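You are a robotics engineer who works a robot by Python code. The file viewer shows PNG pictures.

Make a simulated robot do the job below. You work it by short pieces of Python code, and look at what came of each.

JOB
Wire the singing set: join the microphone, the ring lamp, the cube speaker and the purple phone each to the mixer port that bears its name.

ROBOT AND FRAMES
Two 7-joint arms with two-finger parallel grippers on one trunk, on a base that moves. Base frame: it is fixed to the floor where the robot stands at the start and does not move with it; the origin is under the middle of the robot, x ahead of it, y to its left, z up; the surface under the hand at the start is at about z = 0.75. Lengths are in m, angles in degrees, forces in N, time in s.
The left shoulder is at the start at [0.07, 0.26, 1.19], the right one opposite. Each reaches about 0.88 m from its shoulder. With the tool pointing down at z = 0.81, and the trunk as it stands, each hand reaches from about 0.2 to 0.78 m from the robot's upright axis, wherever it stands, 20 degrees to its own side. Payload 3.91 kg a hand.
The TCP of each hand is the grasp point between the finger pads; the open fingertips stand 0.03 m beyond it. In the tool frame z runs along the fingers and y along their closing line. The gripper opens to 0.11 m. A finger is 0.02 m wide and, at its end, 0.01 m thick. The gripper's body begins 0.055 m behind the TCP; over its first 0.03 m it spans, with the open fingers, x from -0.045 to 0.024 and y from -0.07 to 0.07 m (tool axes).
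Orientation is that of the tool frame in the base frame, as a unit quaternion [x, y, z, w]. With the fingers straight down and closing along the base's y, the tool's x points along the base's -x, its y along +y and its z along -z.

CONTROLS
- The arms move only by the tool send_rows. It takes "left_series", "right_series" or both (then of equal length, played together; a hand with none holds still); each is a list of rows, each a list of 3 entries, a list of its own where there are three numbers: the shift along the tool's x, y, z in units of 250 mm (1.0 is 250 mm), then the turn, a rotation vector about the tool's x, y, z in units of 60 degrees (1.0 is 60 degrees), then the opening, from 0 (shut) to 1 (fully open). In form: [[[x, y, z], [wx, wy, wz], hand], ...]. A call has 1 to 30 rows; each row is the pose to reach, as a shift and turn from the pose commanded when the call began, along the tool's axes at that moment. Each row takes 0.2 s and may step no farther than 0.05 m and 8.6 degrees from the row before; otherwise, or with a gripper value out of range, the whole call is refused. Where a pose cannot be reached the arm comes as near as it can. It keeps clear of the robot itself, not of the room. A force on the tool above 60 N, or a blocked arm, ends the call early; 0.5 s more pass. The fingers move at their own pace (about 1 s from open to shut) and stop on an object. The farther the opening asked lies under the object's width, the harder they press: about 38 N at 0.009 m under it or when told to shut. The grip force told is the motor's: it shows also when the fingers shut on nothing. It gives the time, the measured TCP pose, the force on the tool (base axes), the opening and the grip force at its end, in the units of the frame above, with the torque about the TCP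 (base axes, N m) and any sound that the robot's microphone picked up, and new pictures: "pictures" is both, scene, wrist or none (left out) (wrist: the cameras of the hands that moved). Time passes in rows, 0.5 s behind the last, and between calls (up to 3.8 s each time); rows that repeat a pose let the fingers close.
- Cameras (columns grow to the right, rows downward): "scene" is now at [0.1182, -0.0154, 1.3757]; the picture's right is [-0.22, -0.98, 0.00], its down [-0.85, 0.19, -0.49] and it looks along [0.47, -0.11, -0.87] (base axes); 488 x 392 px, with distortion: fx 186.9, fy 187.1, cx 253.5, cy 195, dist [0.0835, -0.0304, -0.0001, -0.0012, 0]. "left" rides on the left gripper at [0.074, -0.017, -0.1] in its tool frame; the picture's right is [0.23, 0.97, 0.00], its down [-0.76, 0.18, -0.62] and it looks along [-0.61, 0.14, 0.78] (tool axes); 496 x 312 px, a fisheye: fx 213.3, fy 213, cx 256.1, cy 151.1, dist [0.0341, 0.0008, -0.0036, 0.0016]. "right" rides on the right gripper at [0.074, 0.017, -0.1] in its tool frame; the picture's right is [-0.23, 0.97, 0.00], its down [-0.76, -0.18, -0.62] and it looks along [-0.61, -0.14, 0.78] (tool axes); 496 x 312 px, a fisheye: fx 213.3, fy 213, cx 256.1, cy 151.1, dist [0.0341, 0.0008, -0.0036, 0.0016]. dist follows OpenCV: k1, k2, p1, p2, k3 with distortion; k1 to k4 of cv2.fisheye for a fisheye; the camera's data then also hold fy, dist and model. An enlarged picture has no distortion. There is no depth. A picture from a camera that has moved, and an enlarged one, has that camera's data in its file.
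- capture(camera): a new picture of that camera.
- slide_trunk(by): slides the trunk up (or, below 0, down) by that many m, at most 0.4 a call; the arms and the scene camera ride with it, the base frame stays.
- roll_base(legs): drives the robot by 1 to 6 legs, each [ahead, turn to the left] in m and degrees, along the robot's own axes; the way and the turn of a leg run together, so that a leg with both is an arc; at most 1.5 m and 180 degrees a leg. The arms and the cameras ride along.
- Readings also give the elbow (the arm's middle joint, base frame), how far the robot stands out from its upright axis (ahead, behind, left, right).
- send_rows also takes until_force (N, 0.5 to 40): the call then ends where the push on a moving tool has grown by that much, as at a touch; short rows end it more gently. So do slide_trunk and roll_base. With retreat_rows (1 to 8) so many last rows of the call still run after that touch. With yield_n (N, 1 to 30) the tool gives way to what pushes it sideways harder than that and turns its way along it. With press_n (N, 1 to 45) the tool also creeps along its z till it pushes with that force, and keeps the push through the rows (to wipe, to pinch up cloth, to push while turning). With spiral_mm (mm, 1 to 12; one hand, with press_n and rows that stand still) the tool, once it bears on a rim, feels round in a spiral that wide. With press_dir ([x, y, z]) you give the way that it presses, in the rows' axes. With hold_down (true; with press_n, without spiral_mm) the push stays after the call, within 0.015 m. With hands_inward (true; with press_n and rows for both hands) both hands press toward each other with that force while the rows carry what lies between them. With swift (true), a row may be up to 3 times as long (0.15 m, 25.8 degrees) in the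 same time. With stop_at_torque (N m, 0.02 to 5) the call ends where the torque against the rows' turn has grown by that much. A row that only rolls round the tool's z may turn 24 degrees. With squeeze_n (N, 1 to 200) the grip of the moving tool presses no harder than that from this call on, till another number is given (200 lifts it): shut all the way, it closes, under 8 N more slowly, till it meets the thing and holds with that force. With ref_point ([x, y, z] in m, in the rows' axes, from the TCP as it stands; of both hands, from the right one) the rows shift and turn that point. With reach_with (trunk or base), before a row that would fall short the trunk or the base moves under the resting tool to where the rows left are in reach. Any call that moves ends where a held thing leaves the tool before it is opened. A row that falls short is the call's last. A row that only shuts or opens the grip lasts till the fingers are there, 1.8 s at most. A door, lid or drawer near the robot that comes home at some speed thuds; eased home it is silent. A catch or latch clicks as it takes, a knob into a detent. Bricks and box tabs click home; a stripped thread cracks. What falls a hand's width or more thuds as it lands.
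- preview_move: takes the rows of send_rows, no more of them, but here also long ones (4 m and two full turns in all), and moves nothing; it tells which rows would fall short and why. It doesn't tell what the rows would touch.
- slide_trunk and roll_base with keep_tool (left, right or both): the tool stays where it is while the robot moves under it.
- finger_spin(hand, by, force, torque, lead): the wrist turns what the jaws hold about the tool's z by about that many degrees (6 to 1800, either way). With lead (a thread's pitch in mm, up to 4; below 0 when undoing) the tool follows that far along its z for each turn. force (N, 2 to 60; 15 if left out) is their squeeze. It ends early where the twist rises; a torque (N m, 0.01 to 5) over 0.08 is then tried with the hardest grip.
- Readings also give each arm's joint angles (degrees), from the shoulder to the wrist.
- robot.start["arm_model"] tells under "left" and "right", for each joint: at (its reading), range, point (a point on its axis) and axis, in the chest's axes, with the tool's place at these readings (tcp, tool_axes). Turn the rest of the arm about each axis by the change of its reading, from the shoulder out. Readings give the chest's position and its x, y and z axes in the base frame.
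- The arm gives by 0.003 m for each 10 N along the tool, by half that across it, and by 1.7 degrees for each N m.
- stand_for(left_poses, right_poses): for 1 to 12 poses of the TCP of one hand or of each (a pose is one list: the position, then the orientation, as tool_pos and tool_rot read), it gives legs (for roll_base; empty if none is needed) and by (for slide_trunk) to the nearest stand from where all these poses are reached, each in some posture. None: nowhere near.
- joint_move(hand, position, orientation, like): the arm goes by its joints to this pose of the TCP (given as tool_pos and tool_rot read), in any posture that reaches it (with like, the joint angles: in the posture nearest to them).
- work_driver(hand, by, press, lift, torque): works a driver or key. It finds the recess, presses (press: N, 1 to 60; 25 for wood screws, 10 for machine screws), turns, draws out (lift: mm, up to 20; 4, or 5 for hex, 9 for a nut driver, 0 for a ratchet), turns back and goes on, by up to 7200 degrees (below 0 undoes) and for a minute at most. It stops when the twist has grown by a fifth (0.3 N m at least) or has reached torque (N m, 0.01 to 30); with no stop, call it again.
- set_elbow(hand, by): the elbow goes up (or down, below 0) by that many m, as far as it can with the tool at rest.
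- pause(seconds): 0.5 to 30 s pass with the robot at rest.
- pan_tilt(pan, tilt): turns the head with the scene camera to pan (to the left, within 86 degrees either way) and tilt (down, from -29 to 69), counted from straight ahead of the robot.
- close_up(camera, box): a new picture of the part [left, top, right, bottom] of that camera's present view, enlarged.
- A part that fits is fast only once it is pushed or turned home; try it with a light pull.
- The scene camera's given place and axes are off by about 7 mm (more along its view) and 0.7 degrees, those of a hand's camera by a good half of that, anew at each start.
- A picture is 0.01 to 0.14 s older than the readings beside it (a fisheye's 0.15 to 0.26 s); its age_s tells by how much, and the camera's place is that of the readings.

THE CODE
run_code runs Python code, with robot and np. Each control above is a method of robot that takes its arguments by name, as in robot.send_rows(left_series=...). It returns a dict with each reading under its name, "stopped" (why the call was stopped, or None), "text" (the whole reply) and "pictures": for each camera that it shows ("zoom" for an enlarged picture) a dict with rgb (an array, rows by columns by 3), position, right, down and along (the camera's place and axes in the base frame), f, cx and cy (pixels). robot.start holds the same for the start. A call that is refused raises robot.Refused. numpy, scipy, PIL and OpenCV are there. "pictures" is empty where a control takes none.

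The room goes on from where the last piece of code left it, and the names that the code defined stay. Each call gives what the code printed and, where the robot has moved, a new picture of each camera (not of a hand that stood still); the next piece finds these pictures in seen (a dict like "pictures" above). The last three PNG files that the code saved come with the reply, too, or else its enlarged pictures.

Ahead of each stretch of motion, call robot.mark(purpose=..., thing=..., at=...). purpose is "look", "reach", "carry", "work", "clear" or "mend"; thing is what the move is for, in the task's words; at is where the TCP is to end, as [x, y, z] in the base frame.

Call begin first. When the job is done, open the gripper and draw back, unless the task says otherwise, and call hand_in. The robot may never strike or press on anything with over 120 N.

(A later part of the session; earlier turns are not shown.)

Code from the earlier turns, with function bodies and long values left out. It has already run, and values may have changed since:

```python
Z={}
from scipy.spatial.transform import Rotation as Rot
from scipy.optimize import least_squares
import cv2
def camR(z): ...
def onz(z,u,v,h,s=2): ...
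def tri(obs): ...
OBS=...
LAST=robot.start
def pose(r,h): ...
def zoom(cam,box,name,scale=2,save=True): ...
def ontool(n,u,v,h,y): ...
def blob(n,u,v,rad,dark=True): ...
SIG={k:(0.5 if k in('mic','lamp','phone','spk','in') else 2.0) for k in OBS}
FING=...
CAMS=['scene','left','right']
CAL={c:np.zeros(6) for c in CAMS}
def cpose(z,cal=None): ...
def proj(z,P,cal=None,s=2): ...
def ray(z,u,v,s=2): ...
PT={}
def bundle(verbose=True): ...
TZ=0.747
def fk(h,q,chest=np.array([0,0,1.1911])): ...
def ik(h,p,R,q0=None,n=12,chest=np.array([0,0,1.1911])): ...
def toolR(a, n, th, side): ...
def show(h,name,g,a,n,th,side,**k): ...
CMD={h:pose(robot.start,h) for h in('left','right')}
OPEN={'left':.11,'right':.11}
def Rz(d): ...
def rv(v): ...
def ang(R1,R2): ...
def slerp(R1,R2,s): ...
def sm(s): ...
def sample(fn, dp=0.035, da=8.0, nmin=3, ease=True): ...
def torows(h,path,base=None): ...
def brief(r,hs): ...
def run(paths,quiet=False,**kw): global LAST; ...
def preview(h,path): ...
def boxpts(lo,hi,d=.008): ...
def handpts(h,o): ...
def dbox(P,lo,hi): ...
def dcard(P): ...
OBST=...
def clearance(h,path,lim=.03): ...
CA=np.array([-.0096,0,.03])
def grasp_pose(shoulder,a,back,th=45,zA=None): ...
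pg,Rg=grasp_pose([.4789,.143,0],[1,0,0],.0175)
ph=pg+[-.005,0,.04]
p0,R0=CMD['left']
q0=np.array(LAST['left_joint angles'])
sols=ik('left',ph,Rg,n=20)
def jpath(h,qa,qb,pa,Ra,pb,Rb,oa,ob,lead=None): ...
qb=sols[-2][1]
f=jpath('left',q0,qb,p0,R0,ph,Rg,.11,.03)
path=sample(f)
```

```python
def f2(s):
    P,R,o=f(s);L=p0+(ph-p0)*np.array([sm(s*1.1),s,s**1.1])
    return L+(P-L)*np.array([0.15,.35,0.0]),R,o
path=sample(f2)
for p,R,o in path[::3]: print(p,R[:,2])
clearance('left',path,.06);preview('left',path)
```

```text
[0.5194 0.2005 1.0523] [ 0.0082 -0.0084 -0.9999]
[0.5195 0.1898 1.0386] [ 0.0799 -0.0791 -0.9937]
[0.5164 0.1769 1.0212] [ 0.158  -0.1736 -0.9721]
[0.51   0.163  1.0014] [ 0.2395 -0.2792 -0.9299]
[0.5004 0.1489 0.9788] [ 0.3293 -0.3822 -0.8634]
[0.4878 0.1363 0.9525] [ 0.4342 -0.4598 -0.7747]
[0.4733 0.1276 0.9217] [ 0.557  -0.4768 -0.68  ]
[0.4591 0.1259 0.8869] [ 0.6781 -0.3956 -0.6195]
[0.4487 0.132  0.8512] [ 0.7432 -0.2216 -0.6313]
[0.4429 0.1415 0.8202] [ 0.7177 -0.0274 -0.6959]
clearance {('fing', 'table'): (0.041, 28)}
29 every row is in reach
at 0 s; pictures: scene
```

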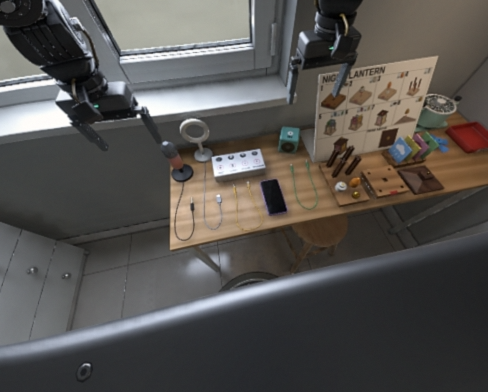

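```python
def boxat(cam,P,half):
    # box round a base-frame point in the camera's present view
    z=dict(robot.capture(camera=cam)['pictures'][cam]);z['cam']=cam;o,R=cpose(z);q=(np.asarray(P,float)-o)@R
    K=np.array([[z['f'],0,z['cx']],[0,z['fy'],z['cy']],[0,0,1]])
    if z['model']=='fisheye': uv=cv2.fisheye.projectPoints(q.reshape(1,1,3),np.zeros(3),np.zeros(3),K,np.array(z['dist']))[0].ravel()
    else: uv=cv2.projectPoints(q.reshape(1,1,3),np.zeros(3),np.zeros(3),K,np.array(z['dist']))[0].ravel()
    H,W=z['rgb'].shape[:2];hv=half*(.8 if cam=='scene' else 1)
    u=np.clip(uv[0],half,W-half);v=np.clip(uv[1],hv,H-hv)
    return [u-half,v-hv,u+half,v+hv]
def look(cam,P,half,name,save=True): return zoom(cam,boxat(cam,P,half),name,save=save)
robot.mark(purpose='reach',thing="microphone's plug",at=pg.tolist())
r=run({'left':path})
```

```text
left t 7.5 p [0.4405 0.142  0.815 ] off [-1.5 -1.  -1. ] 0.28 F [-0.5, 0.3, -0.3] T [0.01, 0.01, 0.01] open 0.0306 grip 0.0 q [19.2, 26.0, -47.8, 128.9, -44.8, -94.5, -82.6] elb [0.2053, 0.4044, 0.8672]
  stopped: None {"left joints allow a turn about the tool's z of": [90.0, -260.0]} | chest [0.0008, 0.0006, 1.1909]
  > left joints allow a turn about the tool's z of: [90.0, -260.0]
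at 8 s; pictures: scene, left
```

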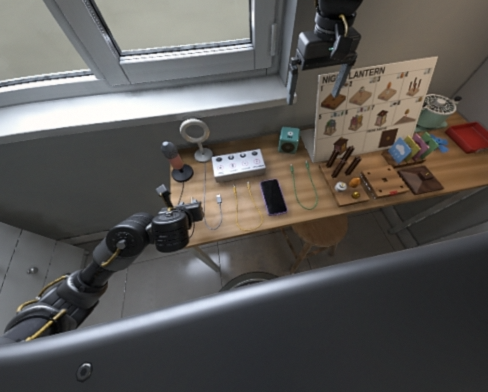

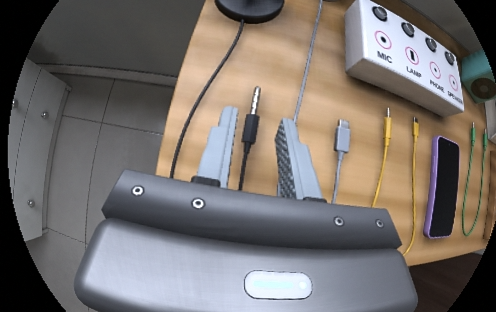

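```python
MOUNT={}
for h,s in(('left',-1),('right',1)):
    z=robot.start['pictures'][h];p,R=pose(robot.start,h)
    print(h,R.T@(z['position']-p),R.T@camR(z))
r=robot.capture(camera='left');print(r.keys());z=r['pictures']['left'];p,R=pose(LAST,'left');print(R.T@(z['position']-p),R.T@camR(z))
look('left',[.478,.143,.754],48,'l1_mj')
look('left',[.592,-.05,.7915],52,'l1_mix')
look('left',[.5,-.02,.751],55,'l1_plugs')
```

```text
left [ 0.0751 -0.0181 -0.1002] [[ 0.2269 -0.7601 -0.6088]
 [ 0.9739  0.1775  0.1414]
 [ 0.0005 -0.625   0.7806]]
right [ 0.0723  0.0177 -0.1   ] [[-0.2264 -0.7621 -0.6066]
 [ 0.974  -0.1771 -0.141 ]
 [ 0.     -0.6228  0.7824]]
dict_keys(['stopped', 'text', 'taken', 'pictures'])
[ 0.0732 -0.0167 -0.1003] [[ 0.2286 -0.7616 -0.6064]
 [ 0.9735  0.1791  0.1421]
 [ 0.0004 -0.6229  0.7823]]
at 8 s; pictures: l1_mj.png, l1_mix.png, l1_plugs.png
```

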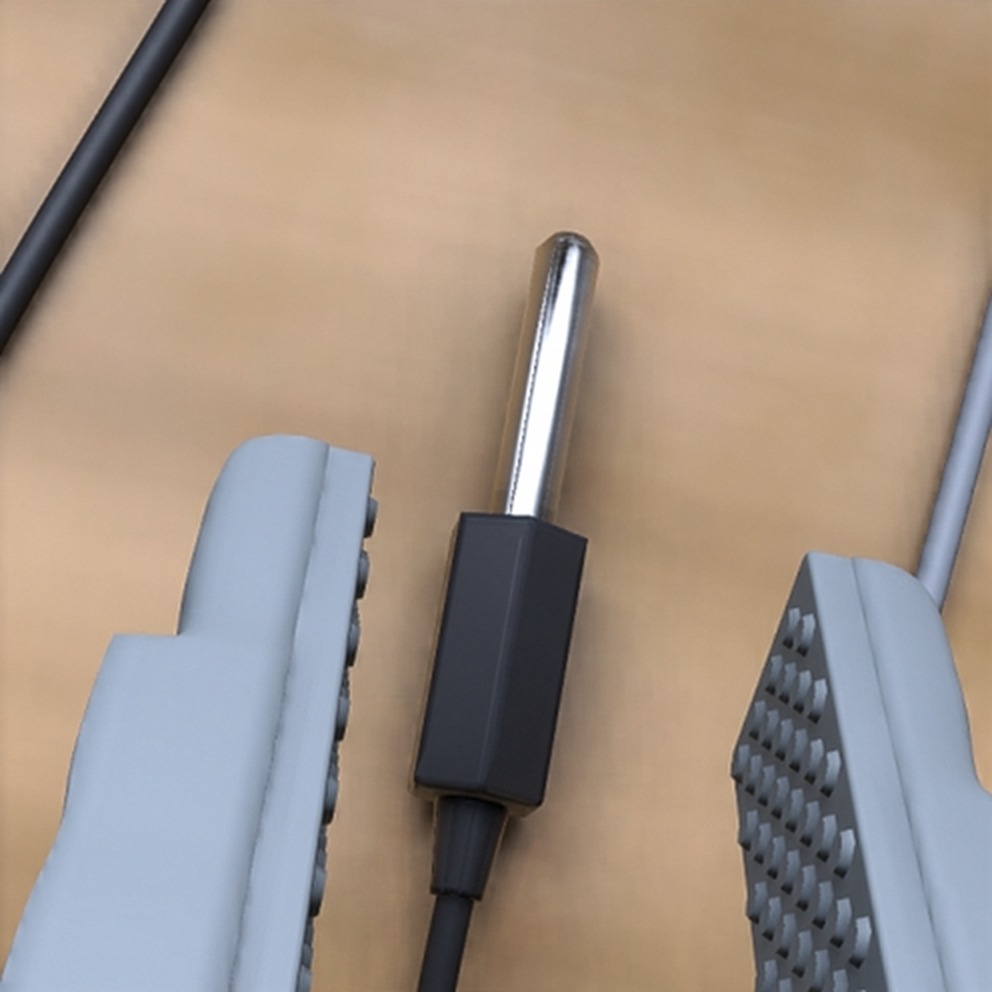

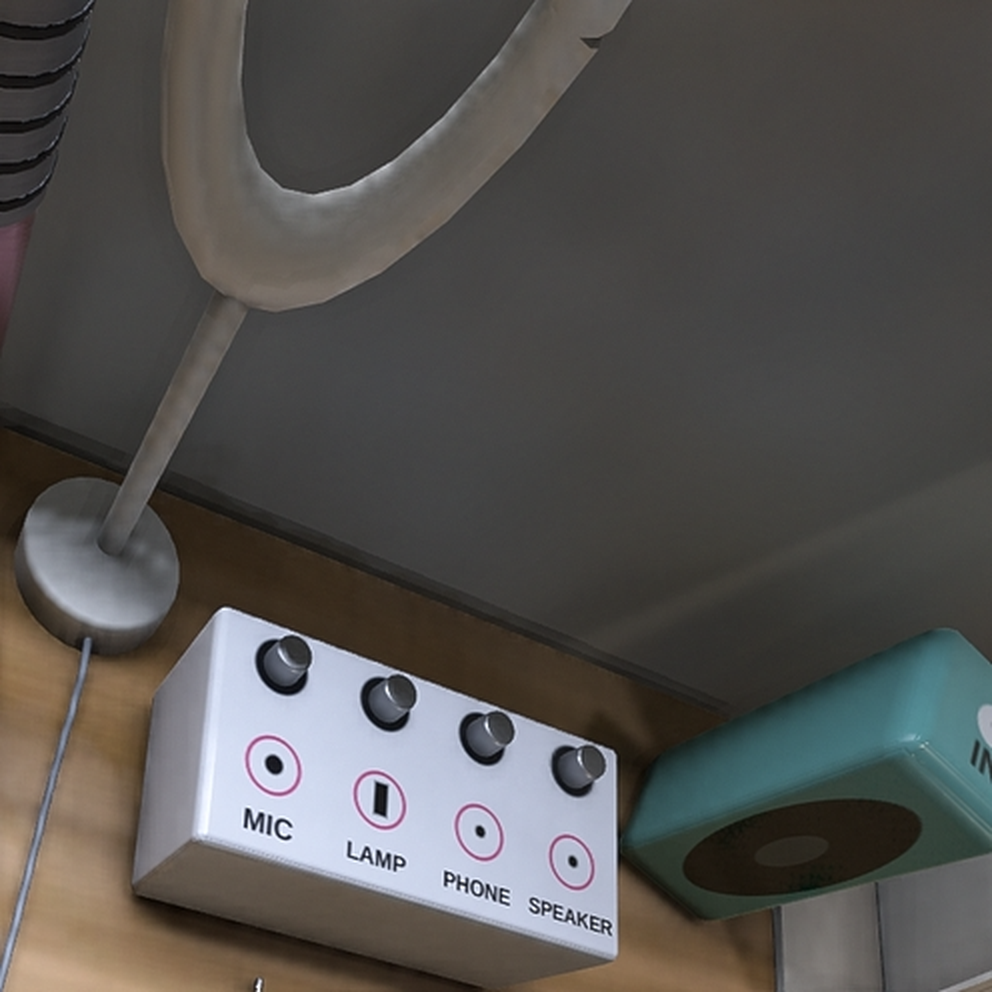

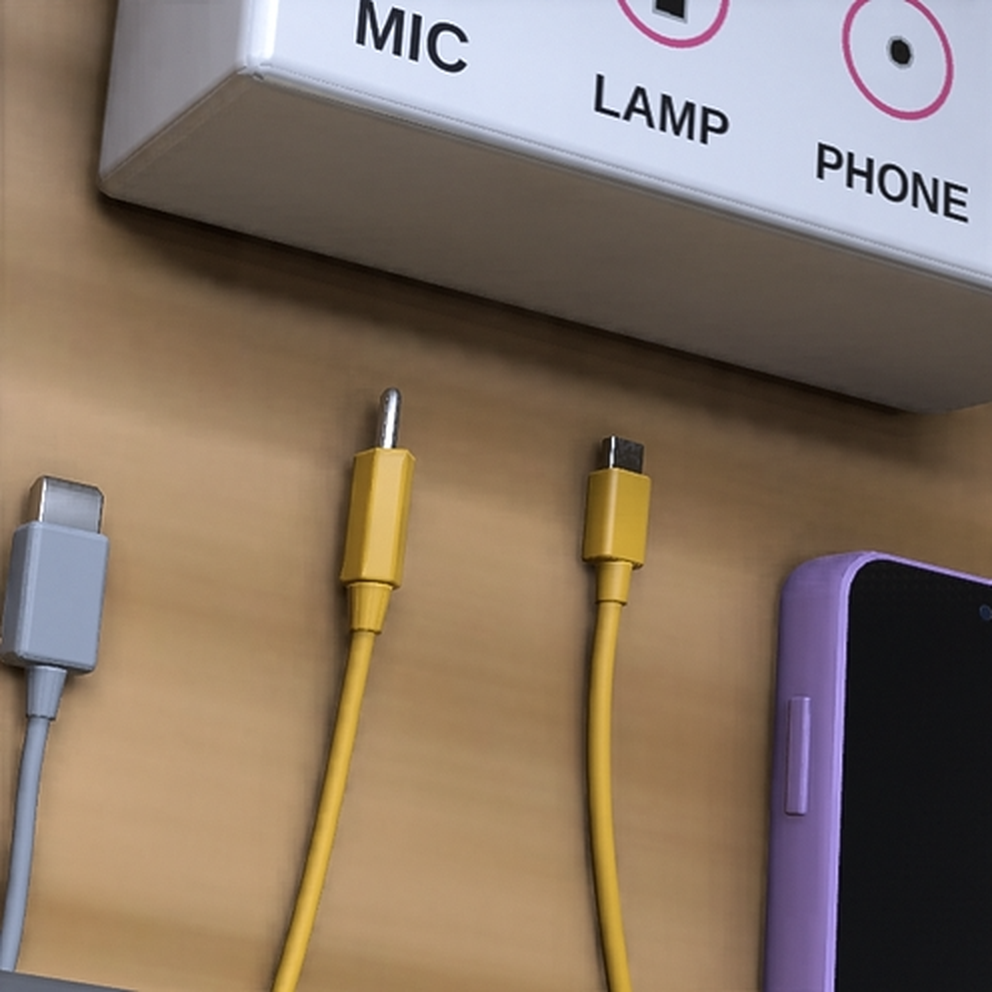

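```python
for c in('scene','right'):
    z=robot.capture(camera=c)['pictures'][c];z0=robot.start['pictures'][c]
    print(c,z['position']-z0['position'],np.degrees(Rot.from_matrix(camR(z0).T@camR(z)).as_rotvec()))
print(LAST['right_tool_pos'],LAST['right_tool_rot'],LAST['right_joint angles'],robot.start['right_tool_pos'],LAST['robot x, y, heading'])
print(seen['left']['position'],LAST['pictures'].keys(),Z['l1_mj']['position'])
P,R=fk('left',LAST['left_joint angles'])[:2];print(P,CMD['left'][0],ang(R,CMD['left'][1]))
z=Z['l1_mj'];p,R=CMD['left'];print(R.T@(z['position']-p),R.T@camR(z))
```

```text
scene [-0.0001  0.      0.001 ] [ 0.0038  0.0005 -0.0032]
right [ 0.0002  0.     -0.0001] [ 0.0074 -0.0057 -0.0024]
[0.5426, -0.2591, 1.0915] [0.001, 1.0, 0.0, 0.0] [121.4, 30.2, -111.0, 95.0, -83.6, 26.3, 151.3] [0.5424, -0.2591, 1.0916] [0.0004, -0.0003, 0.0]
[0.4219 0.1584 0.9378] dict_keys([]) [0.4219 0.1584 0.9378]
[0.4396 0.1424 0.8159] [0.442 0.143 0.816] 0.21237859923405641
[ 0.0719 -0.0154 -0.1003] [[ 0.2261 -0.7596 -0.6099]
 [ 0.9741  0.1778  0.1397]
 [ 0.0023 -0.6257  0.7801]]
at 8 s; pictures: none, as the robot has not moved
```

```python
for h,s in(('left',-1),('right',1)):
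    az=np.radians(13.15);c=.7821;sn=np.sqrt(1-c*c)
    al=np.array([-sn*np.cos(az),-s*sn*np.sin(az),c]);rt=np.array([-s*np.sin(az),np.cos(az),0])
    MOUNT[h]=(np.array([.0738,s*.0172,-.1]),np.array([rt,np.cross(al,rt),al]).T)
def tool_of(z):
    m,M=MOUNT[z['cam']];R=camR(z)@M.T;return np.array(z['position'])-R@m,R
def stopkey(z): return (z['cam'],)+tuple(np.round(z['position'],4))+tuple(np.round(z['along'],3))
STOP={}
def cpose(z,cal=None,stop=None):
    d=(cal or CAL)[z['cam']];R=camR(z);e=(STOP if stop is None else stop).get(stopkey(z),np.zeros(6))
    R=rv(e[3:])@R
    return np.array(z['position'])+e[:3]+R@d[:3],R@rv(d[3:])
def proj(z,P,cal=None,stop=None,s=2):
    o,R=cpose(z,cal,stop);q=(np.asarray(P)-o)@R
    return np.stack([(z['f']*q[...,0]/q[...,2]+z['cx']+.5)*s-.5,(z['f']*q[...,1]/q[...,2]+z['cy']+.5)*s-.5],-1)
def tool_true(z,stop=None):
    e=(STOP if stop is None else stop).get(stopkey(z),np.zeros(6));m,M=MOUNT[z['cam']];R=rv(e[3:])@camR(z)@M.T
    return np.array(z['position'])+e[:3]-R@m,R
FG=np.array([.0096,0,.03])
def bundle(verbose=False,sp=.0006,sr=.08):
    global FG
    keys=[k for k in OBS if len(OBS[k])>1]
    sk=sorted({stopkey(Z[o[0]]) for k in keys for o in OBS[k]});ns=len(sk)
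    x0=np.concatenate([CAL[c] for c in CAMS]+[FG]+[STOP.get(k,np.zeros(6)) for k in sk]+[PT[k] if k in PT else tri(OBS[k])[0] for k in keys])
    names={o[0] for k in keys for o in OBS[k]}|{f[0] for f in FING}
    nom={n:(np.array(Z[n]['position']),camR(Z[n]),stopkey(Z[n])) for n in names}
    def res(x,show=False):
        cal={c:x[6*i:6*i+6] for i,c in enumerate(CAMS)};fg=x[18:21];E=x[21:21+6*ns].reshape(-1,6);st=dict(zip(sk,E));P=x[21+6*ns:].reshape(-1,3);r=[]
        Rc={c:rv(cal[c][3:]) for c in CAMS};Rs=dict(zip(sk,Rot.from_rotvec(E[:,3:]).as_matrix()));cp={}
        for n,(o,R,k) in nom.items():
            c=Z[n]['cam']
            if k in st: R=Rs[k]@R;o=o+st[k][:3]
            cp[n]=(o+R@cal[c][:3],R@Rc[c],o,R)
        def er(n,p,u,v):
            z=Z[n];q=(p-cp[n][0])@cp[n][1];mm=q[2]/(2*z['f'])
            return np.array([(z['f']*q[0]/q[2]+z['cx']+.5)*2-.5-u,(z['f']*q[1]/q[2]+z['cy']+.5)*2-.5-v])*mm,mm
        r+=list(cal['scene'][:3]/np.array([.005,.005,.008]))+list(cal['scene'][3:]/np.radians(.6))
        for c in CAMS[1:]: r+=list(cal[c][:3]/.003)+list(cal[c][3:]/np.radians(.35))
        r+=[(fg[0]-.01)/.0005,fg[1]/.0005,(fg[2]-.03)/.001]
        r+=list((E/np.array([sp]*3+[np.radians(sr)]*3)).ravel())
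        for k,p in zip(keys,P):
            for n,u,v in OBS[k]:
                e,mm=er(n,p,u,v);r+=list(e/np.hypot(SIG.get(k,2)*mm,0.00012 if SIG.get(k,2)<1 else .0003))
                if show: print(k,n,np.round(e*1000,2),end='; ')
            if show: print('->',p)
        for n,u,v,h,sx,sy in FING:
            z=Z[n]
            if z['cam']==h: R=cp[n][3]@MOUNT[h][1].T;p=cp[n][2]-R@MOUNT[h][0]
            else: p,R=z['tool'][h]
            p=p+R@np.array([sx*fg[0],sy*(z['open'][h]/2+fg[1]),fg[2]])
            e,mm=er(n,p,u,v);r+=list(e/(0.00025 if z['cam']==h else 0.0012))
            if show: print('fing',n,np.round(e*1000,2))
        return np.array(r)
    s=least_squares(res,x0,x_scale=1e-3,loss='soft_l1',f_scale=2,max_nfev=30)
    if verbose: res(s.x,True)
    for i,c in enumerate(CAMS): CAL[c]=s.x[6*i:6*i+6];print(c,CAL[c][:3]*1000,np.degrees(CAL[c][3:]))
    FG=s.x[18:21];print('finger',FG,'cost',s.cost)
    for k,e in zip(sk,s.x[21:21+6*ns].reshape(-1,6)):
        STOP[k]=e
        if verbose: print(k[:4],np.round(e[:3]*1000,2),np.round(np.degrees(e[3:]),2))
    for k,p in zip(keys,s.x[21+6*ns:].reshape(-1,3)): PT[k]=p
OBS['lamp']=[o for o in OBS['lamp'] if o[0] in('l_port',)]+[('s_mixer',396.7,310),('r_mixer',435,612.3),('l_mixer',644.6,712)]
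OBS['mic'].append(blob('l1_mix',273,764,17));OBS['lamp'].append(('l1_mix',380.3,799.5));OBS['phone']+= [blob('l1_mix',480,831,12),blob('l1_plugs',900,52,25)];OBS['spk'].append(blob('l1_mix',572,861,12))
OBS['mj_tip'].append(('l1_mj',568,240));OBS['mj_back'].append(('l1_mj',455,888))
OBS['yj_tip'].append(('l1_plugs',391,390));OBS['yj_back'].append(('l1_plugs',365,627))
OBS['yc_tip'].append(('l1_plugs',622,439));OBS['yc_back'].append(('l1_plugs',611,599))
OBS['ua_tip'].append(('l1_plugs',68,484));OBS['ua_back'].append(('l1_plugs',41,713));OBS['ph_cam'].append(('l1_plugs',986,612))
FING+=[('l1_mj',373,457,'left',1,-1),('l1_mj',807,552,'left',1,1),('l1_mj',733,750,'left',-1,1)]
for k in('mx_fl','mx_fr','mx_br'): OBS.pop(k,None)
bundle(True)
print(tool_true(Z['l1_mj']))
```

```text
mic s_mixer [0.11 0.04]; mic l_mixer [0.07 0.17]; mic r_mixer [ 0.15 -0.04]; mic s_lamp [ 0.08 -0.14]; mic l1_mix [-0.03  0.13]; -> [0.5913 0.0193 0.7925]
lamp l_port [ 0.03 -0.24]; lamp s_mixer [-0.04 -0.03]; lamp r_mixer [-0.18  0.02]; lamp l_mixer [0.19 0.27]; lamp l1_mix [ 0.13 -0.21]; -> [ 0.5913 -0.0289  0.7925]
phone s_mixer [0.02 0.06]; phone l_mixer [0.08 0.16]; phone r_mixer [ 0.07 -0.04]; phone l_port [-0.12 -0.06]; phone l1_mix [0.1  0.02]; phone l1_plugs [-0.14 -0.11]; -> [ 0.5913 -0.077   0.7924]
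spk s_mixer [-0.01  0.12]; spk l_mixer [0.07 0.13]; spk r_mixer [-0.04  0.03]; spk l1_mix [0.13 0.08]; -> [ 0.5914 -0.1251  0.7922]
in s_spk [-0.06 -0.04]; in r_spk [-0.07 -0.04]; -> [ 0.6735 -0.2822  0.8271]
yj_tip s_mixer [-0.18 -0.17]; yj_tip l_mixer [ 0.21 -0.16]; yj_tip r_mixer [-0.23 -0.02]; yj_tip l1_plugs [0.05 0.04]; -> [ 0.5288 -0.0191  0.7535]
yj_back s_mixer [ 0.12 -0.28]; yj_back l_mixer [-0.08 -0.1 ]; yj_back r_mixer [0.32 0.42]; yj_back l1_plugs [-0.11  0.24]; -> [ 0.4811 -0.0176  0.7537]
yc_tip s_mixer [-0.39 -0.12]; yc_tip l_mixer [-0.05 -0.21]; yc_tip r_mixer [-0.2  0.3]; yc_tip l1_plugs [0.01 0.13]; -> [ 0.532  -0.0755  0.7508]
yc_back s_mixer [-0.23 -0.04]; yc_back l_mixer [0.12 0.17]; yc_back r_mixer [-0.07  0.33]; yc_back l1_plugs [0.07 0.31]; -> [ 0.498  -0.0743  0.7516]
ua_tip s_mixer [0.16 0.23]; ua_tip l_mixer [-0.24 -0.34]; ua_tip r_mixer [ 0.04 -0.11]; ua_tip l1_plugs [-0.07 -0.32]; -> [0.4966 0.0453 0.7526]
ua_back s_left [-0.33 -0.43]; ua_back l_mixer [-0.01  0.04]; ua_back r_mixer [-0.24  0.03]; ua_back l1_plugs [-0.04  0.27]; -> [0.4532 0.0457 0.7536]
mj_tip s_left [0.12 0.52]; mj_tip r_mixer [ 0.18 -0.11]; mj_tip l_mj [-0.16  0.23]; mj_tip l1_mj [-0.02  0.  ]; -> [0.5075 0.1426 0.7551]
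g1_tip s_right [-0.4   0.24]; g1_tip l_mixer [-0.22  0.13]; g1_tip r_spk [-0.24  0.1 ]; -> [ 0.578  -0.2686  0.7519]
g1_back s_right [-0.1  -0.04]; g1_back r_spk [-0.09 -0.03]; -> [ 0.5301 -0.261   0.7523]
g2_tip s_right [-0.12 -0.03]; g2_tip r_spk [-0.13 -0.03]; -> [ 0.5821 -0.3352  0.7534]
g2_back s_right [0.03 0.01]; g2_back r_spk [0.03 0.  ]; -> [ 0.5347 -0.328   0.7529]
ph_cam s_right [-0.02 -0.31]; ph_cam l_mixer [-0.16 -0.18]; ph_cam r_spk [ 0.03 -0.02]; ph_cam l1_plugs [-0.11 -0.01]; -> [ 0.5104 -0.1551  0.7589]
card_c s_spk [0.53 0.1 ]; card_c r_spk [0.56 0.08]; -> [ 0.5644 -0.3604  0.7497]
mj_back s_left [-0.01  0.19]; mj_back l_mj [-0.12  0.24]; mj_back r_lamp [ 0.28 -0.13]; mj_back l1_mj [-0.01  0.15]; -> [0.443  0.1426 0.756 ]
fing r_f1 [ 0.09 -0.03]
fing r_f1 [-0.1  -0.07]
fing r_f2 [-0.03  0.27]
fing r_f2 [ 0.13 -0.13]
fing s_f [ 0.19 -0.02]
fing s_f [ 0.38 -0.31]
fing l_f1 [ 0.03 -0.05]
fing l_f2 [-0.15  0.06]
fing l_f2 [0.06 0.02]
fing s_f2 [-0.47  0.09]
fing s_f2 [-0.48 -0.27]
fing l1_mj [ 0.19 -0.13]
fing l1_mj [-0.01 -0.26]
fing l1_mj [-0.06  0.36]
scene [-1.5052 -4.8588  7.3697] [ 0.1861 -0.6497 -0.2031]
left [-1.7237 -2.0315 -7.8235] [-0.0619  0.294  -0.3149]
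right [0.6336 1.7417 1.1763] [ 0.1652 -0.085   0.395 ]
finger [0.0096 0.001  0.0304] cost 24.125583549295854
('left', np.float64(0.4219), np.float64(0.1584), np.float64(0.9378)) [-0.16  0.5   0.54] [-0.03 -0.01  0.05]
('left', np.float64(0.4443), np.float64(0.1838), np.float64(1.1542)) [ 0.24  0.08 -0.15] [-0.   -0.02 -0.02]
('right', np.float64(0.4701), np.float64(-0.2413), np.float64(1.1916)) [-0.16 -0.49 -0.03] [-0.02  0.02 -0.01]
('scene', np.float64(0.1182), np.float64(-0.0154), np.float64(1.3757)) [ 0.08  0.   -0.  ] [ 0.01 -0.    0.01]
(array([0.4399, 0.1419, 0.8154]), array([[ 0.7095,  0.0009,  0.7047],
       [-0.0005, -1.    ,  0.0018],
       [ 0.7047, -0.0016, -0.7095]]))
at 8 s; pictures: none, as the robot has not moved
```

```python
TZ=.7488
z=Z['l1_mj'];print(onz(z,534,517,.7625),onz(z,484,790,.7625),onz(z,460,514,.759),onz(z,587,540,.759),onz(z,416,781,.759),onz(z,543,805,.759))
def line(h,p,R=None,o=None,dp=.02,da=6,nmin=2,ease=True,base=None):
    p0,R0=base or CMD[h];R=R0 if R is None else R;o0=OPEN[h];o=o0 if o is None else o;p=np.array(p,float)
    return sample(lambda s:(p0+(p-p0)*s,slerp(R0,R,s),o0+(o-o0)*s),dp,da,nmin,ease)
def sync(h,name=None):
    if name is None:
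        z=dict(robot.capture(camera=h)['pictures'][h]);z['cam']=h
    else: z=Z[name]
    CMD[h]=tool_true(z);return CMD[h]
sync('left','l1_mj')
pg,Rg=grasp_pose([.478,.1426,0],[1,0,0],.018,zA=TZ+.0012)
r=run({'left':line('left',pg,Rg,dp=.008)},until_force=3)
print(sync('left'),pg)
```

```text
[0.4775 0.142  0.7625] [0.4517 0.1422 0.7625] [0.4773 0.1485 0.759 ] [0.4774 0.1363 0.759 ] [0.4519 0.1481 0.759 ] [0.4519 0.1362 0.759 ]
left t 9.6 p [0.4459 0.1448 0.7783] off [0.3 2.2 0.3] 0.56 F [0.4, 0.1, -0.5] T [0.02, 0.01, 0.01] open 0.0306 grip 0.0 q [33.6, 29.8, -67.3, 122.0, -58.6, -90.2, -51.0] elb [0.2719, 0.4219, 0.9109]
  stopped: None {"left joints allow a turn about the tool's z of": [120.0, -250.0]} | chest [0.0008, 0.0006, 1.191]
  > left joints allow a turn about the tool's z of: [120.0, -250.0]
(array([0.4465, 0.1428, 0.7784]), array([[ 0.6994, -0.0003,  0.7148],
       [-0.0002, -1.    , -0.0003],
       [ 0.7148,  0.0001, -0.6994]])) [0.4456 0.1426 0.778 ]
at 10 s; pictures: scene, left
```

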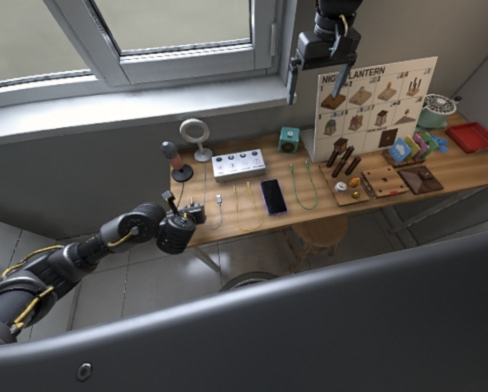

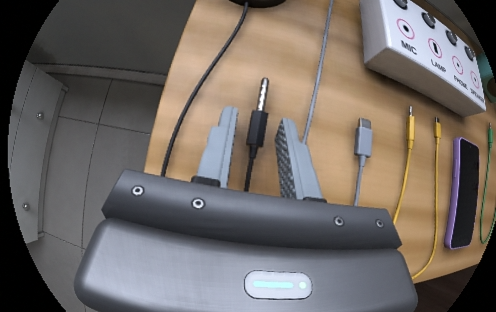

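```python
r=run({'left':[(*CMD['left'],0.0)]})
look('left',[.478,.143,.755],42,'l2_mj');print(tool_true(Z['l2_mj']))
look('right',[.478,.143,.755],22,'r2_mj')
```

```text
left t 10.3 p [0.4461 0.1448 0.7781] off [-0.4  2.  -0.3] 0.17 F [0.1, 0.4, -1.2] T [-0.02, -0.04, 0.01] open 0.0122 grip 38.3 q [33.6, 29.8, -67.4, 121.9, -58.6, -90.2, -50.9] elb [0.2719, 0.4219, 0.9109]
  stopped: None {'left_mean force': [0.19, 0.01, 0.2], 'right_mean force': [-0.46, -0.12, 0.15], "left joints allow a turn about the tool's z of": [120.0, -250.0]} | chest [0.0008, 0.0006, 1.1909]
  > left_mean force: [0.19, 0.01, 0.2]
  > right_mean force: [-0.46, -0.12, 0.15]
  > left joints allow a turn about the tool's z of: [120.0, -250.0]
(array([0.4466, 0.1428, 0.7783]), array([[ 0.6996, -0.0003,  0.7145],
       [-0.0002, -1.    , -0.0002],
       [ 0.7145,  0.    , -0.6996]]))
at 10 s; pictures: scene, left, l2_mj.png, r2_mj.png
```

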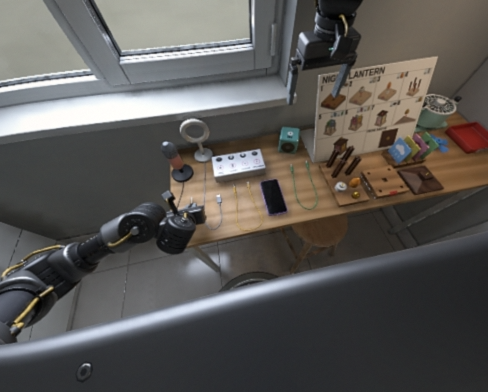

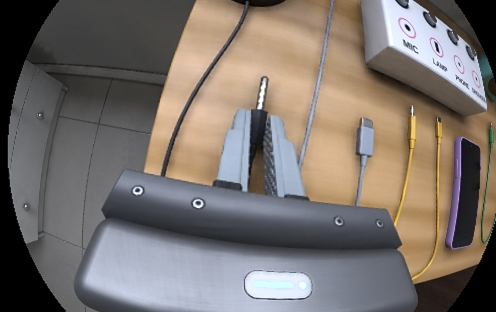

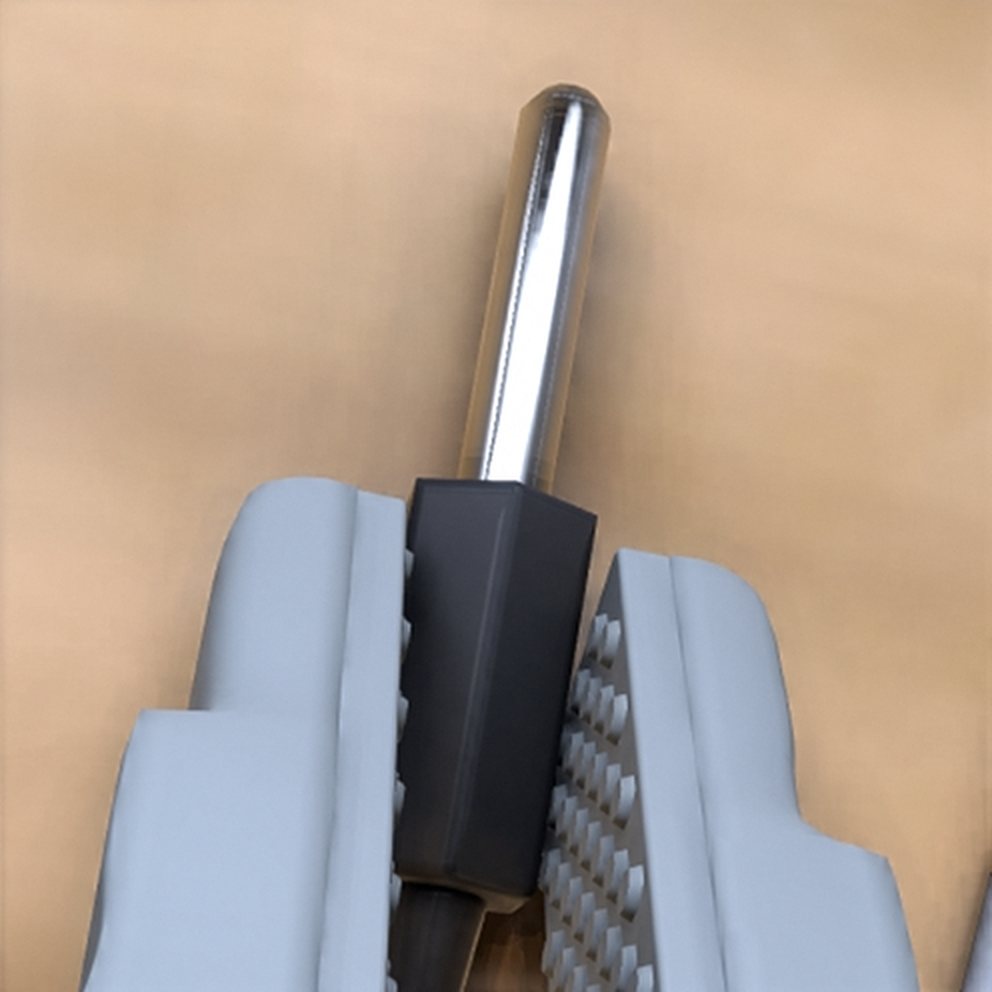

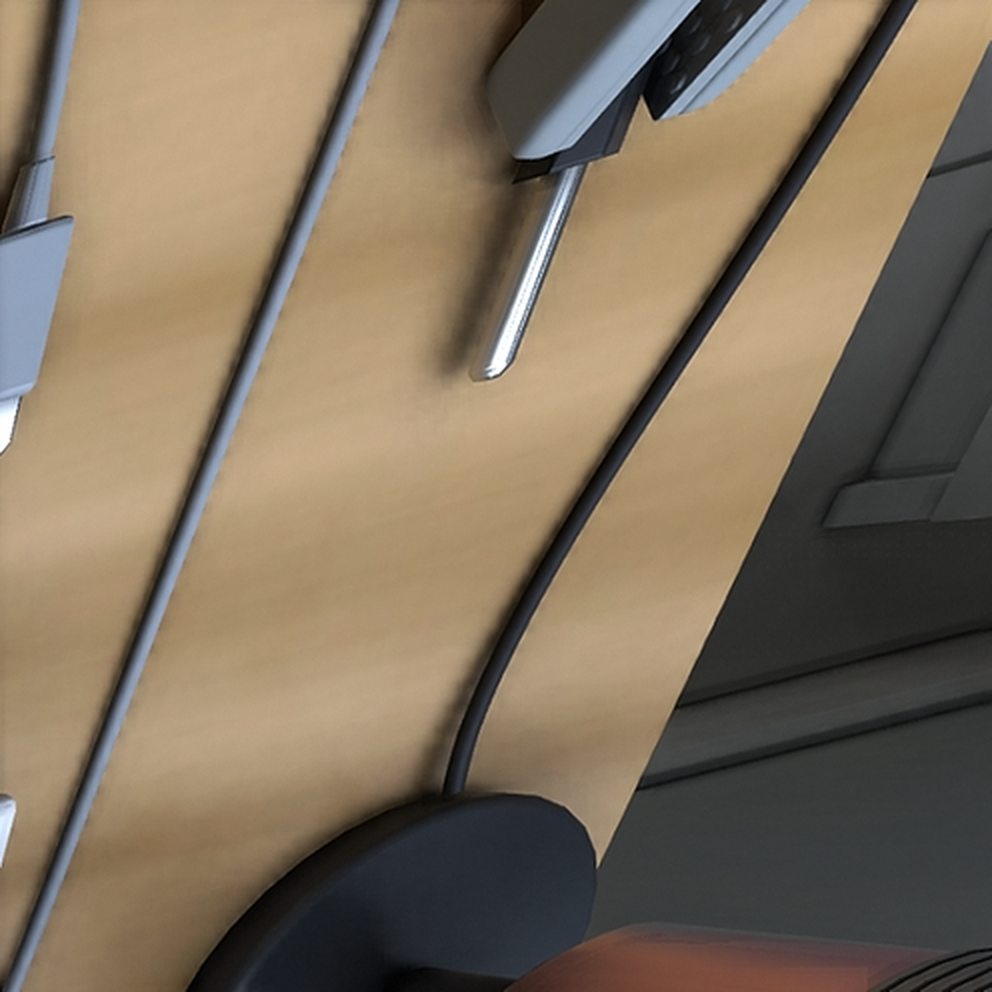

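```python
tp,e=tri([('l2_mj',566,92),('r2_mj',485,376)]);print(tp,e, onz(Z['l2_mj'],566,92,.7555))
p0,R0=tool_true(Z['l2_mj']);CMD['left']=(p0,R0)
tip=R0.T@(onz(Z['l2_mj'],566,92,.7555)-p0);ax=R0.T@np.array([1.,0,0]);print(tip,ax)
def insR(ax,n):
    # tool orientation that points the held axis 'ax' (tool frame) straight down with the hand on side n
    n=np.array([n[0],n[1],0.]);n/=np.linalg.norm(n);a=np.array([0,0,-1.])
    nt=np.cross([0,1.,0],ax);nt/=np.linalg.norm(nt)
    if nt[2]>0: nt=-nt
    return np.array([a,n,np.cross(a,n)]).T@np.array([ax,nt,np.cross(ax,nt)])
def bez(P,s):
    P=np.array(P,float)
    while len(P)>1: P=P[:-1]*(1-s)+P[1:]*s
    return P[0]
def carry(h,tip,t1,R1,up0=.08,up1=.05,s0=.1,s1=.92,o=0,Rmid=None):
    p0,R0=CMD[h];t0=p0+R0@tip
    def f(s):
        u=np.clip((s-s0)/(s1-s0),0,1);u=.5*u+.5*sm(u)
        R=slerp(R0,R1,u) if Rmid is None else slerp(slerp(R0,Rmid,u),slerp(Rmid,R1,u),u)
        t=bez([t0,t0+[0,0,up0],t1+[0,0,up1],t1],s)
        return t-R@tip,R,o
    return sample(f,dp=.025,da=7.5)
Ri=insR(ax,[-.7,.7]);print(Ri,ang(R0,Ri))
path=carry('left',tip,PT['mic']+[0,0,.007],Ri)
for p,R,o in path[::3]: print(p+R@tip,R[:,2])
clearance('left',path,.05);preview('left',path)
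```

```text
[0.5078 0.1431 0.7565] [np.float64(0.4), np.float64(0.4)] [0.5087 0.1431 0.7555]
[ 0.0271 -0.0003  0.0603] [ 0.6996 -0.0003  0.7145]
[[-0.5051  0.7071  0.4948]
 [ 0.5054  0.7071 -0.4945]
 [-0.6996  0.0003 -0.7145]] 148.59973302829013
[0.5092 0.1424 0.7653] [ 0.7145 -0.0002 -0.6996]
[0.5199 0.1263 0.8004] [ 0.6544 -0.009  -0.7561]
[0.532  0.1081 0.8154] [ 0.576  -0.0545 -0.8156]
[0.5442 0.0898 0.8238] [ 0.5088 -0.1321 -0.8507]
[0.5564 0.0716 0.828 ] [ 0.4628 -0.2302 -0.856 ]
[0.5684 0.0536 0.8283] [ 0.4449 -0.3342 -0.8309]
[0.5801 0.0361 0.8239] [ 0.4577 -0.4286 -0.779 ]
[0.5901 0.021  0.8091] [ 0.4948 -0.4945 -0.7145]
clearance {('fing', 'table'): (0.0115, 0), ('body', 'table'): (0.0457, 0), ('body', 'mic'): (0.027, 22), ('fing', 'knobs'): (0.0406, 22), ('fing', 'mixer'): (0.0419, 22)}
23 left hand would fall short: row 21, 22, 23 (row 21: the arm would meet the robot's body; short by 0.007 m and 7.0 degrees; another posture of the arm reaches the last pose; with reach_with the robot looks for a place from which the rows are in reach)
at 10 s; pictures: scene
```

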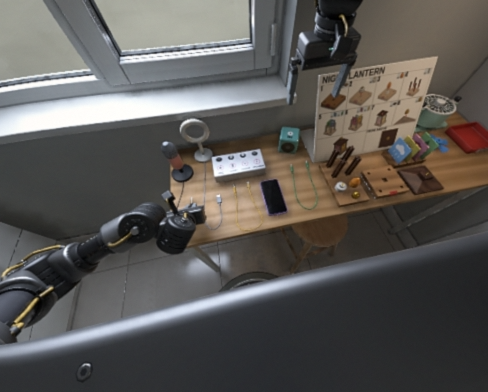

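```python
import time
for az in(110,120,135,150,165,180):
    Ri=insR(ax,[np.cos(np.radians(az)),np.sin(np.radians(az))])
    path=carry('left',tip,PT['mic']+[0,0,.007],Ri,Rmid=None if az<170 else slerp(R0,insR(ax,[-.7,.7]),.6))
    s=ik('left',path[-1][0],Ri,n=4);print(az,[(np.round(x[1]),x[2]) for x in s[:1]])
    clearance('left',path[3:],.04);preview('left',path)
```

```text
110 []
clearance {('body', 'mic'): (-0.0032, 17), ('body', 'lamp'): (0.0327, 17), ('fing', 'knobs'): (0.0366, 17)}
21 left hand would fall short: row 14, 15, 16, 17, 18, 19, 20, 21 (row 14: the arm would meet the robot's body; short by 0.009 m and 7.0 degrees; another posture of the arm reaches the last pose; with reach_with the robot looks for a place from which the rows are in reach)
120 [(array([ 68.,  29., -83.,  97., -41., -19.,  80.]), array([0.3914, 0.4161, 1.0631]))]
clearance {('body', 'mic'): (0.002, 18), ('fing', 'knobs'): (0.0381, 18)}
22 left hand would fall short: row 20, 21, 22 (row 20: the arm would meet the robot's body; short by 0.008 m and 7.0 degrees; another posture of the arm reaches the last pose; with reach_with the robot looks for a place from which the rows are in reach)
135 [(array([ 65.,  27., -81., 103., -43., -36.,  94.]), array([0.3899, 0.4054, 1.0475]))]
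clearance {('body', 'mic'): (0.027, 19)}
23 left hand would fall short: row 21, 22, 23 (row 21: the arm would meet the robot's body; short by 0.007 m and 7.0 degrees; another posture of the arm reaches the last pose; with reach_with the robot looks for a place from which the rows are in reach)
150 [(array([ 70.,  23., -88., 105., -47., -49., 117.]), array([0.4092, 0.3768, 1.0673]))]
clearance {}
25 left hand would fall short: row 23, 24, 25 (row 23: the arm would meet the robot's body; short by 0.006 m and 7.0 degrees; another posture of the arm reaches the last pose; with reach_with the robot looks for a place from which the rows are in reach)
165 [(array([ 27.,   5., -43., 107.,  -0., -84.,  32.]), array([0.26  , 0.2743, 0.8629]))]
clearance {}
26 every row is in reach
180 [(array([ 39.,   9., -60., 103.,  -6., -93.,  66.]), array([0.3193, 0.2932, 0.9069]))]
clearance {}
28 every row is in reach
at 10 s; pictures: scene
```

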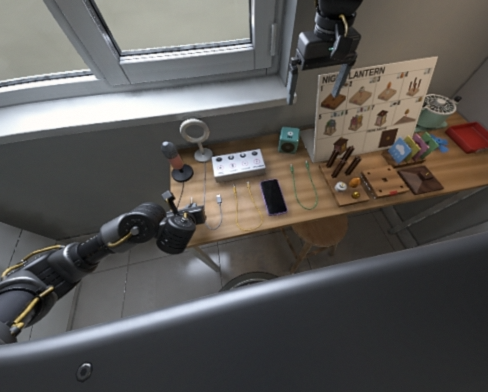

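```python
az=165;Ri=insR(ax,[np.cos(np.radians(az)),np.sin(np.radians(az))])
path=carry('left',tip,PT['mic']+[0,0,.007],Ri)
robot.mark(purpose='carry',thing="microphone's plug to the MIC port",at=(PT['mic']-[0,0,.03]-Ri@tip).tolist())
r=run({'left':path})
look('left',PT['mic']+[0,0,.02],50,'l3');print(tool_true(Z['l3']),CMD['left'])
look('right',PT['mic']+[0,0,.01],22,'r3')
zoom('scene',[130,110,310,255],'s3')
```

```text
left t 16.0 p [0.5715 0.0279 0.8614] off [ 2.2  2.5 -0.2] 0.27 F [0.1, 0.3, 0.2] T [-0.04, -0.02, 0.02] open 0.0122 grip 38.0 q [26.0, 4.6, -44.1, 106.4, 8.7, -83.4, 23.2] elb [0.2557, 0.2722, 0.8612]
  stopped: None {"left joints allow a turn about the tool's z of": [350.0, -140.0]} | chest [0.0009, 0.0005, 1.191]
  > left joints allow a turn about the tool's z of: [350.0, -140.0]
(array([0.5708, 0.0249, 0.8611]), array([[-0.6903,  0.2631,  0.6739],
       [ 0.1886,  0.9648, -0.1835],
       [-0.6985,  0.0004, -0.7156]])) (array([0.5693, 0.0254, 0.8616]), array([[-0.6901,  0.2588,  0.6758],
       [ 0.1851,  0.9659, -0.1809],
       [-0.6996,  0.0003, -0.7145]]))
at 16 s; pictures: scene, left, l3.png, r3.png, s3.png
```

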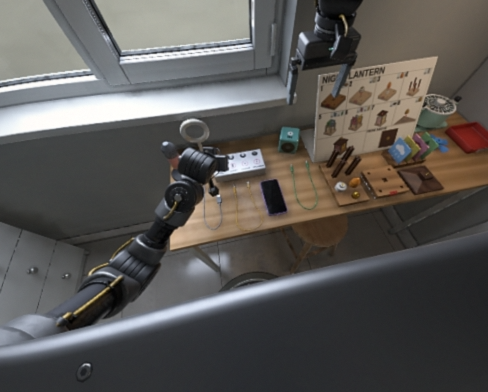

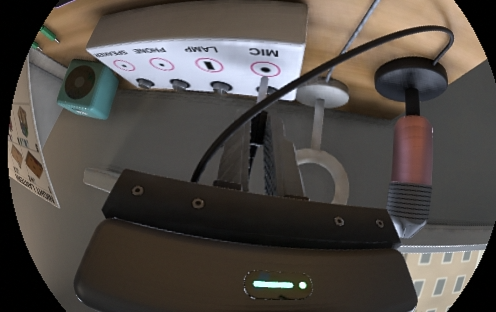

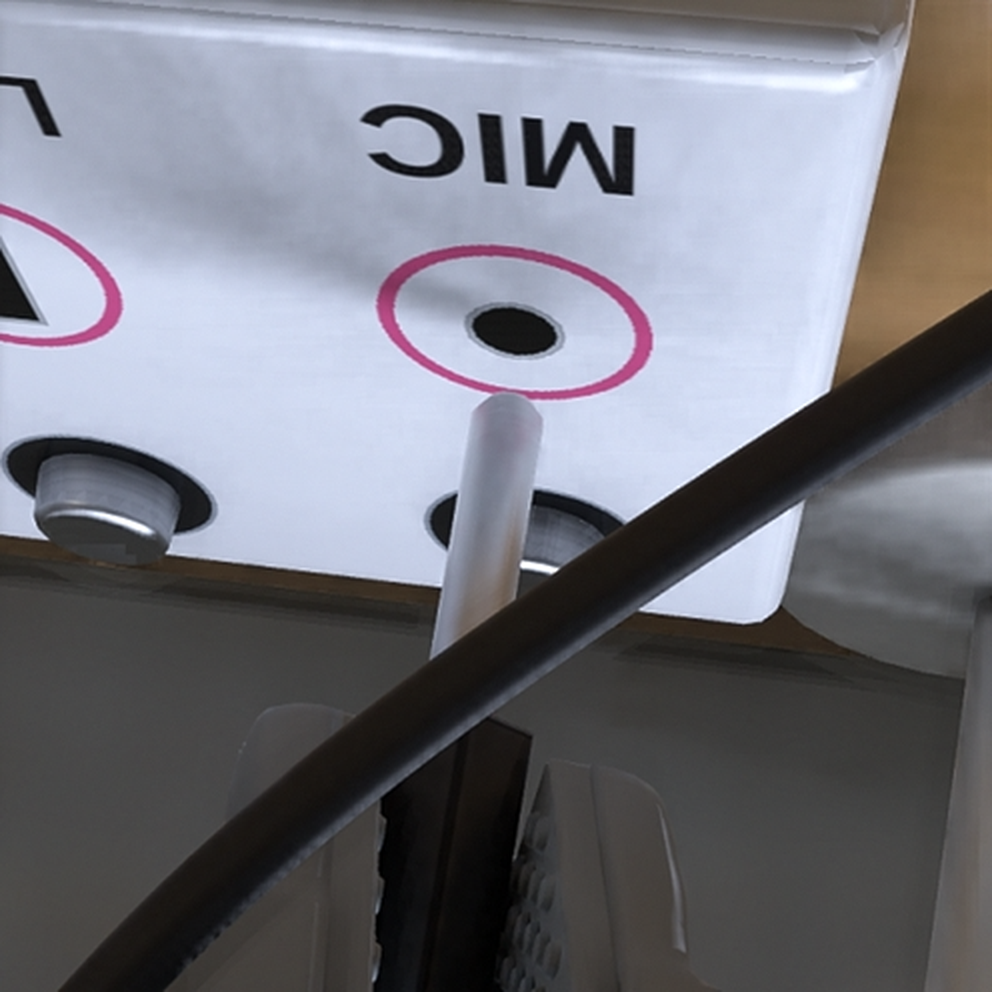

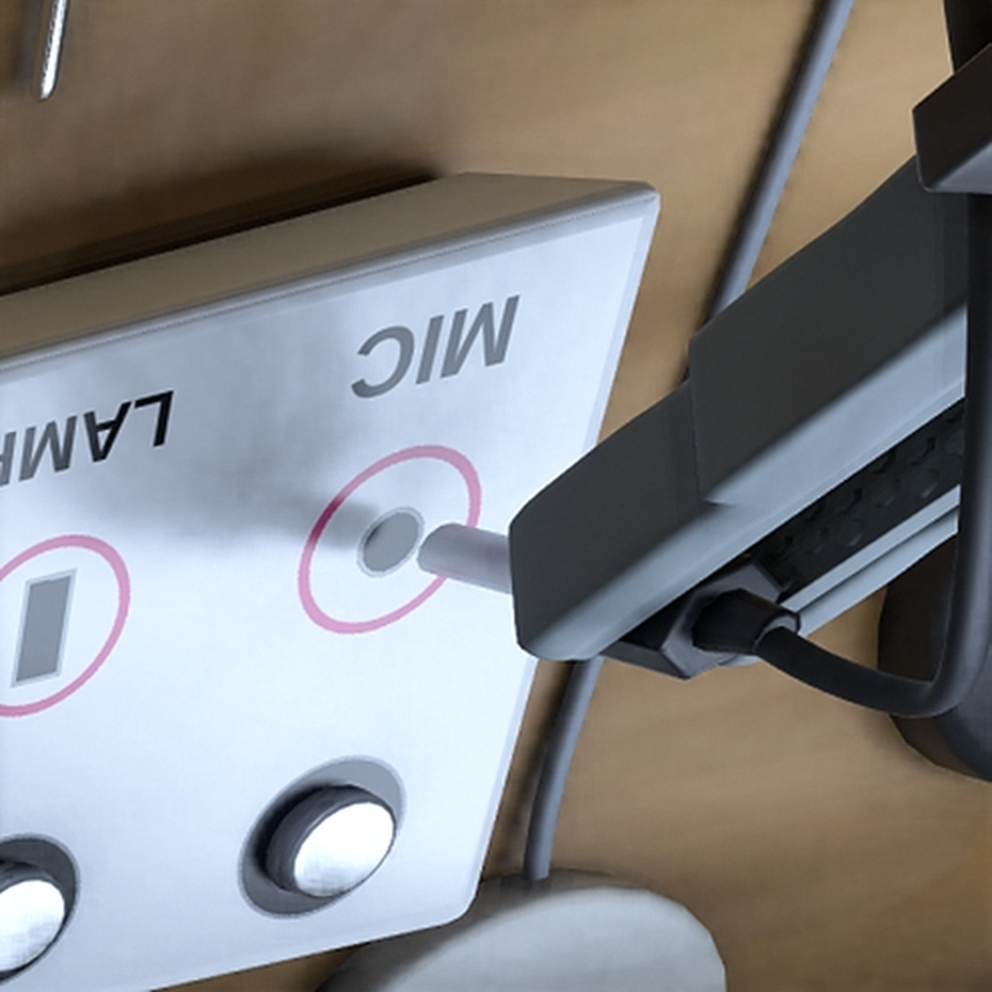

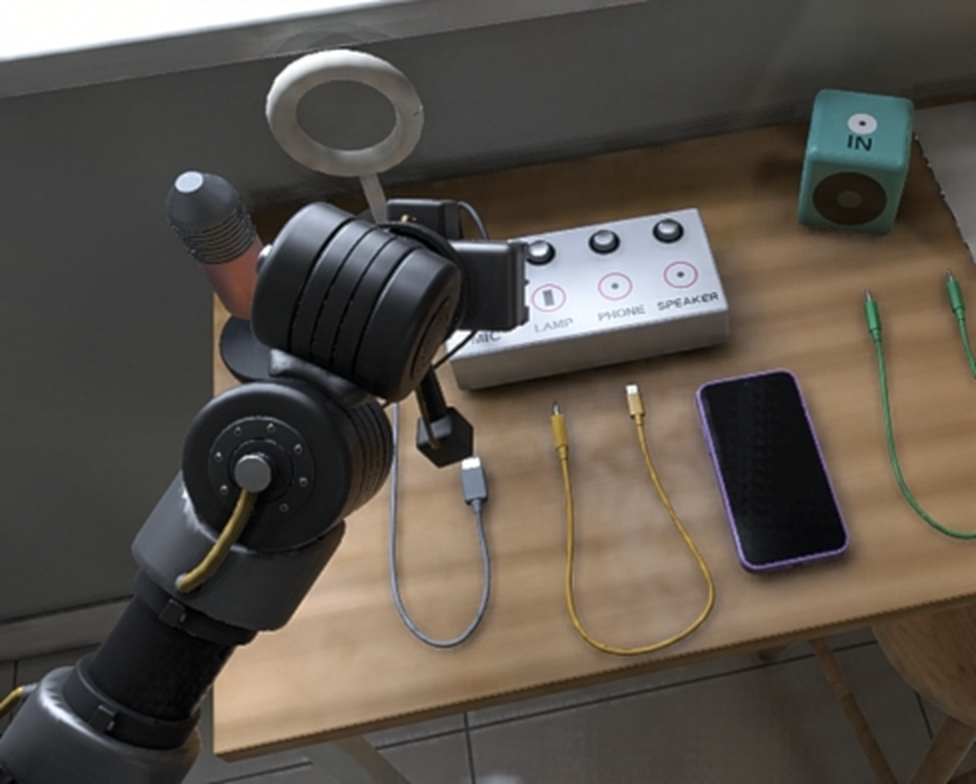

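```python
def rel(obs,hole):
    # obs: (picture, hole pixel, point pixel); each picture is registered on the hole
    o=[]
    for n,hp,pp in obs:
        d=proj(Z[n],hole)-np.array(hp);print(n,'hole off px',np.round(d,1));o.append((n,pp[0]+d[0],pp[1]+d[1]))
    p,e=tri(o);print('rel mm',np.round((p-hole)*1000,2),e);return p
h1=blob('l3',514,330,62)[1:];h2=(391,541)
print(h1)
t=rel([('l3',h1,(508.5,403)),('r3',h2,(430,545.5))],PT['mic'])
p,R=tool_true(Z['l3']);print('predicted',(p+R@tip-PT['mic'])*1000)
d=proj(Z['r3'],PT['mic'])-h2
print('back predicted px',proj(Z['r3'],t-R@ax*.0645)-d,'seen (777,632)')
d=proj(Z['l3'],PT['mic'])-h1
print(proj(Z['l3'],t-R@ax*.015)-d,proj(Z['l3'],t-R@ax*.03)-d)
```

```text
(np.float64(512.78), np.float64(330.07))
l3 hole off px [12.6 -7. ]
r3 hole off px [-4.6 -1. ]
rel mm [-0.25  0.86  7.04] [np.float64(0.2), np.float64(0.2)]
predicted [ 1.3325 -0.5647  6.4626]
back predicted px [766.0923 628.2578] seen (777,632)
[482.2069 568.2285] [453.9119 735.8693]
at 16 s; pictures: none, as the robot has not moved
```

```python
robot.mark(purpose='work',thing="microphone's plug into the MIC port",at=(CMD['left'][0]-[0,0,.037]).tolist())
p,R=tool_true(Z['l3']);CMD['left']=(p,R);P_HOV=p.copy();GAP=.007
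d=np.array([.00025,-.0007,0])
path=[(p+d*min(1,(i+1)/2)-[0,0,dz],R,0) for i,dz in enumerate([.002,.005,.008,.012,.016,.02,.024,.028,.031,.034,.036,.038])]
r=run({'left':path},until_force=10)
p,R=sync('left');print('depth',(P_HOV[2]-p[2]-GAP)*1000,(p-P_HOV)*1000)
look('left',PT['mic']+[0,0,.01],50,'l4');look('right',PT['mic']+[0,0,.01],22,'r4')
```

```text
left t 18.6 p [0.5717 0.0262 0.8347] off [0. 0. 0.] 0.0 F [0.0, -0.2, -2.0] T [-0.02, -0.02, -0.01] open 0.0122 grip 37.5 q [25.0, 5.9, -46.2, 103.7, 9.7, -79.0, 24.4] elb [0.2492, 0.2793, 0.8576]
  stopped: stopped in row 11 (left hand): the force on the tool changed by as much as was asked; the commanded pose now lies on the row's line, as far along as the tool got {"left joints allow a turn about the tool's z of": [350.0, -90.0], 'stopped in row 11 (left hand)': "the force on the tool changed by as much as was asked; the commanded pose now lies on the row's line, as far along as the tool got"} | chest [0.0007, 0.0006, 1.1908]
  > left joints allow a turn about the tool's z of: [350.0, -90.0]
depth 20.053324130998924 [ -0.133    0.1617 -27.0533]
at 19 s; pictures: scene, left, l4.png, r4.png
```

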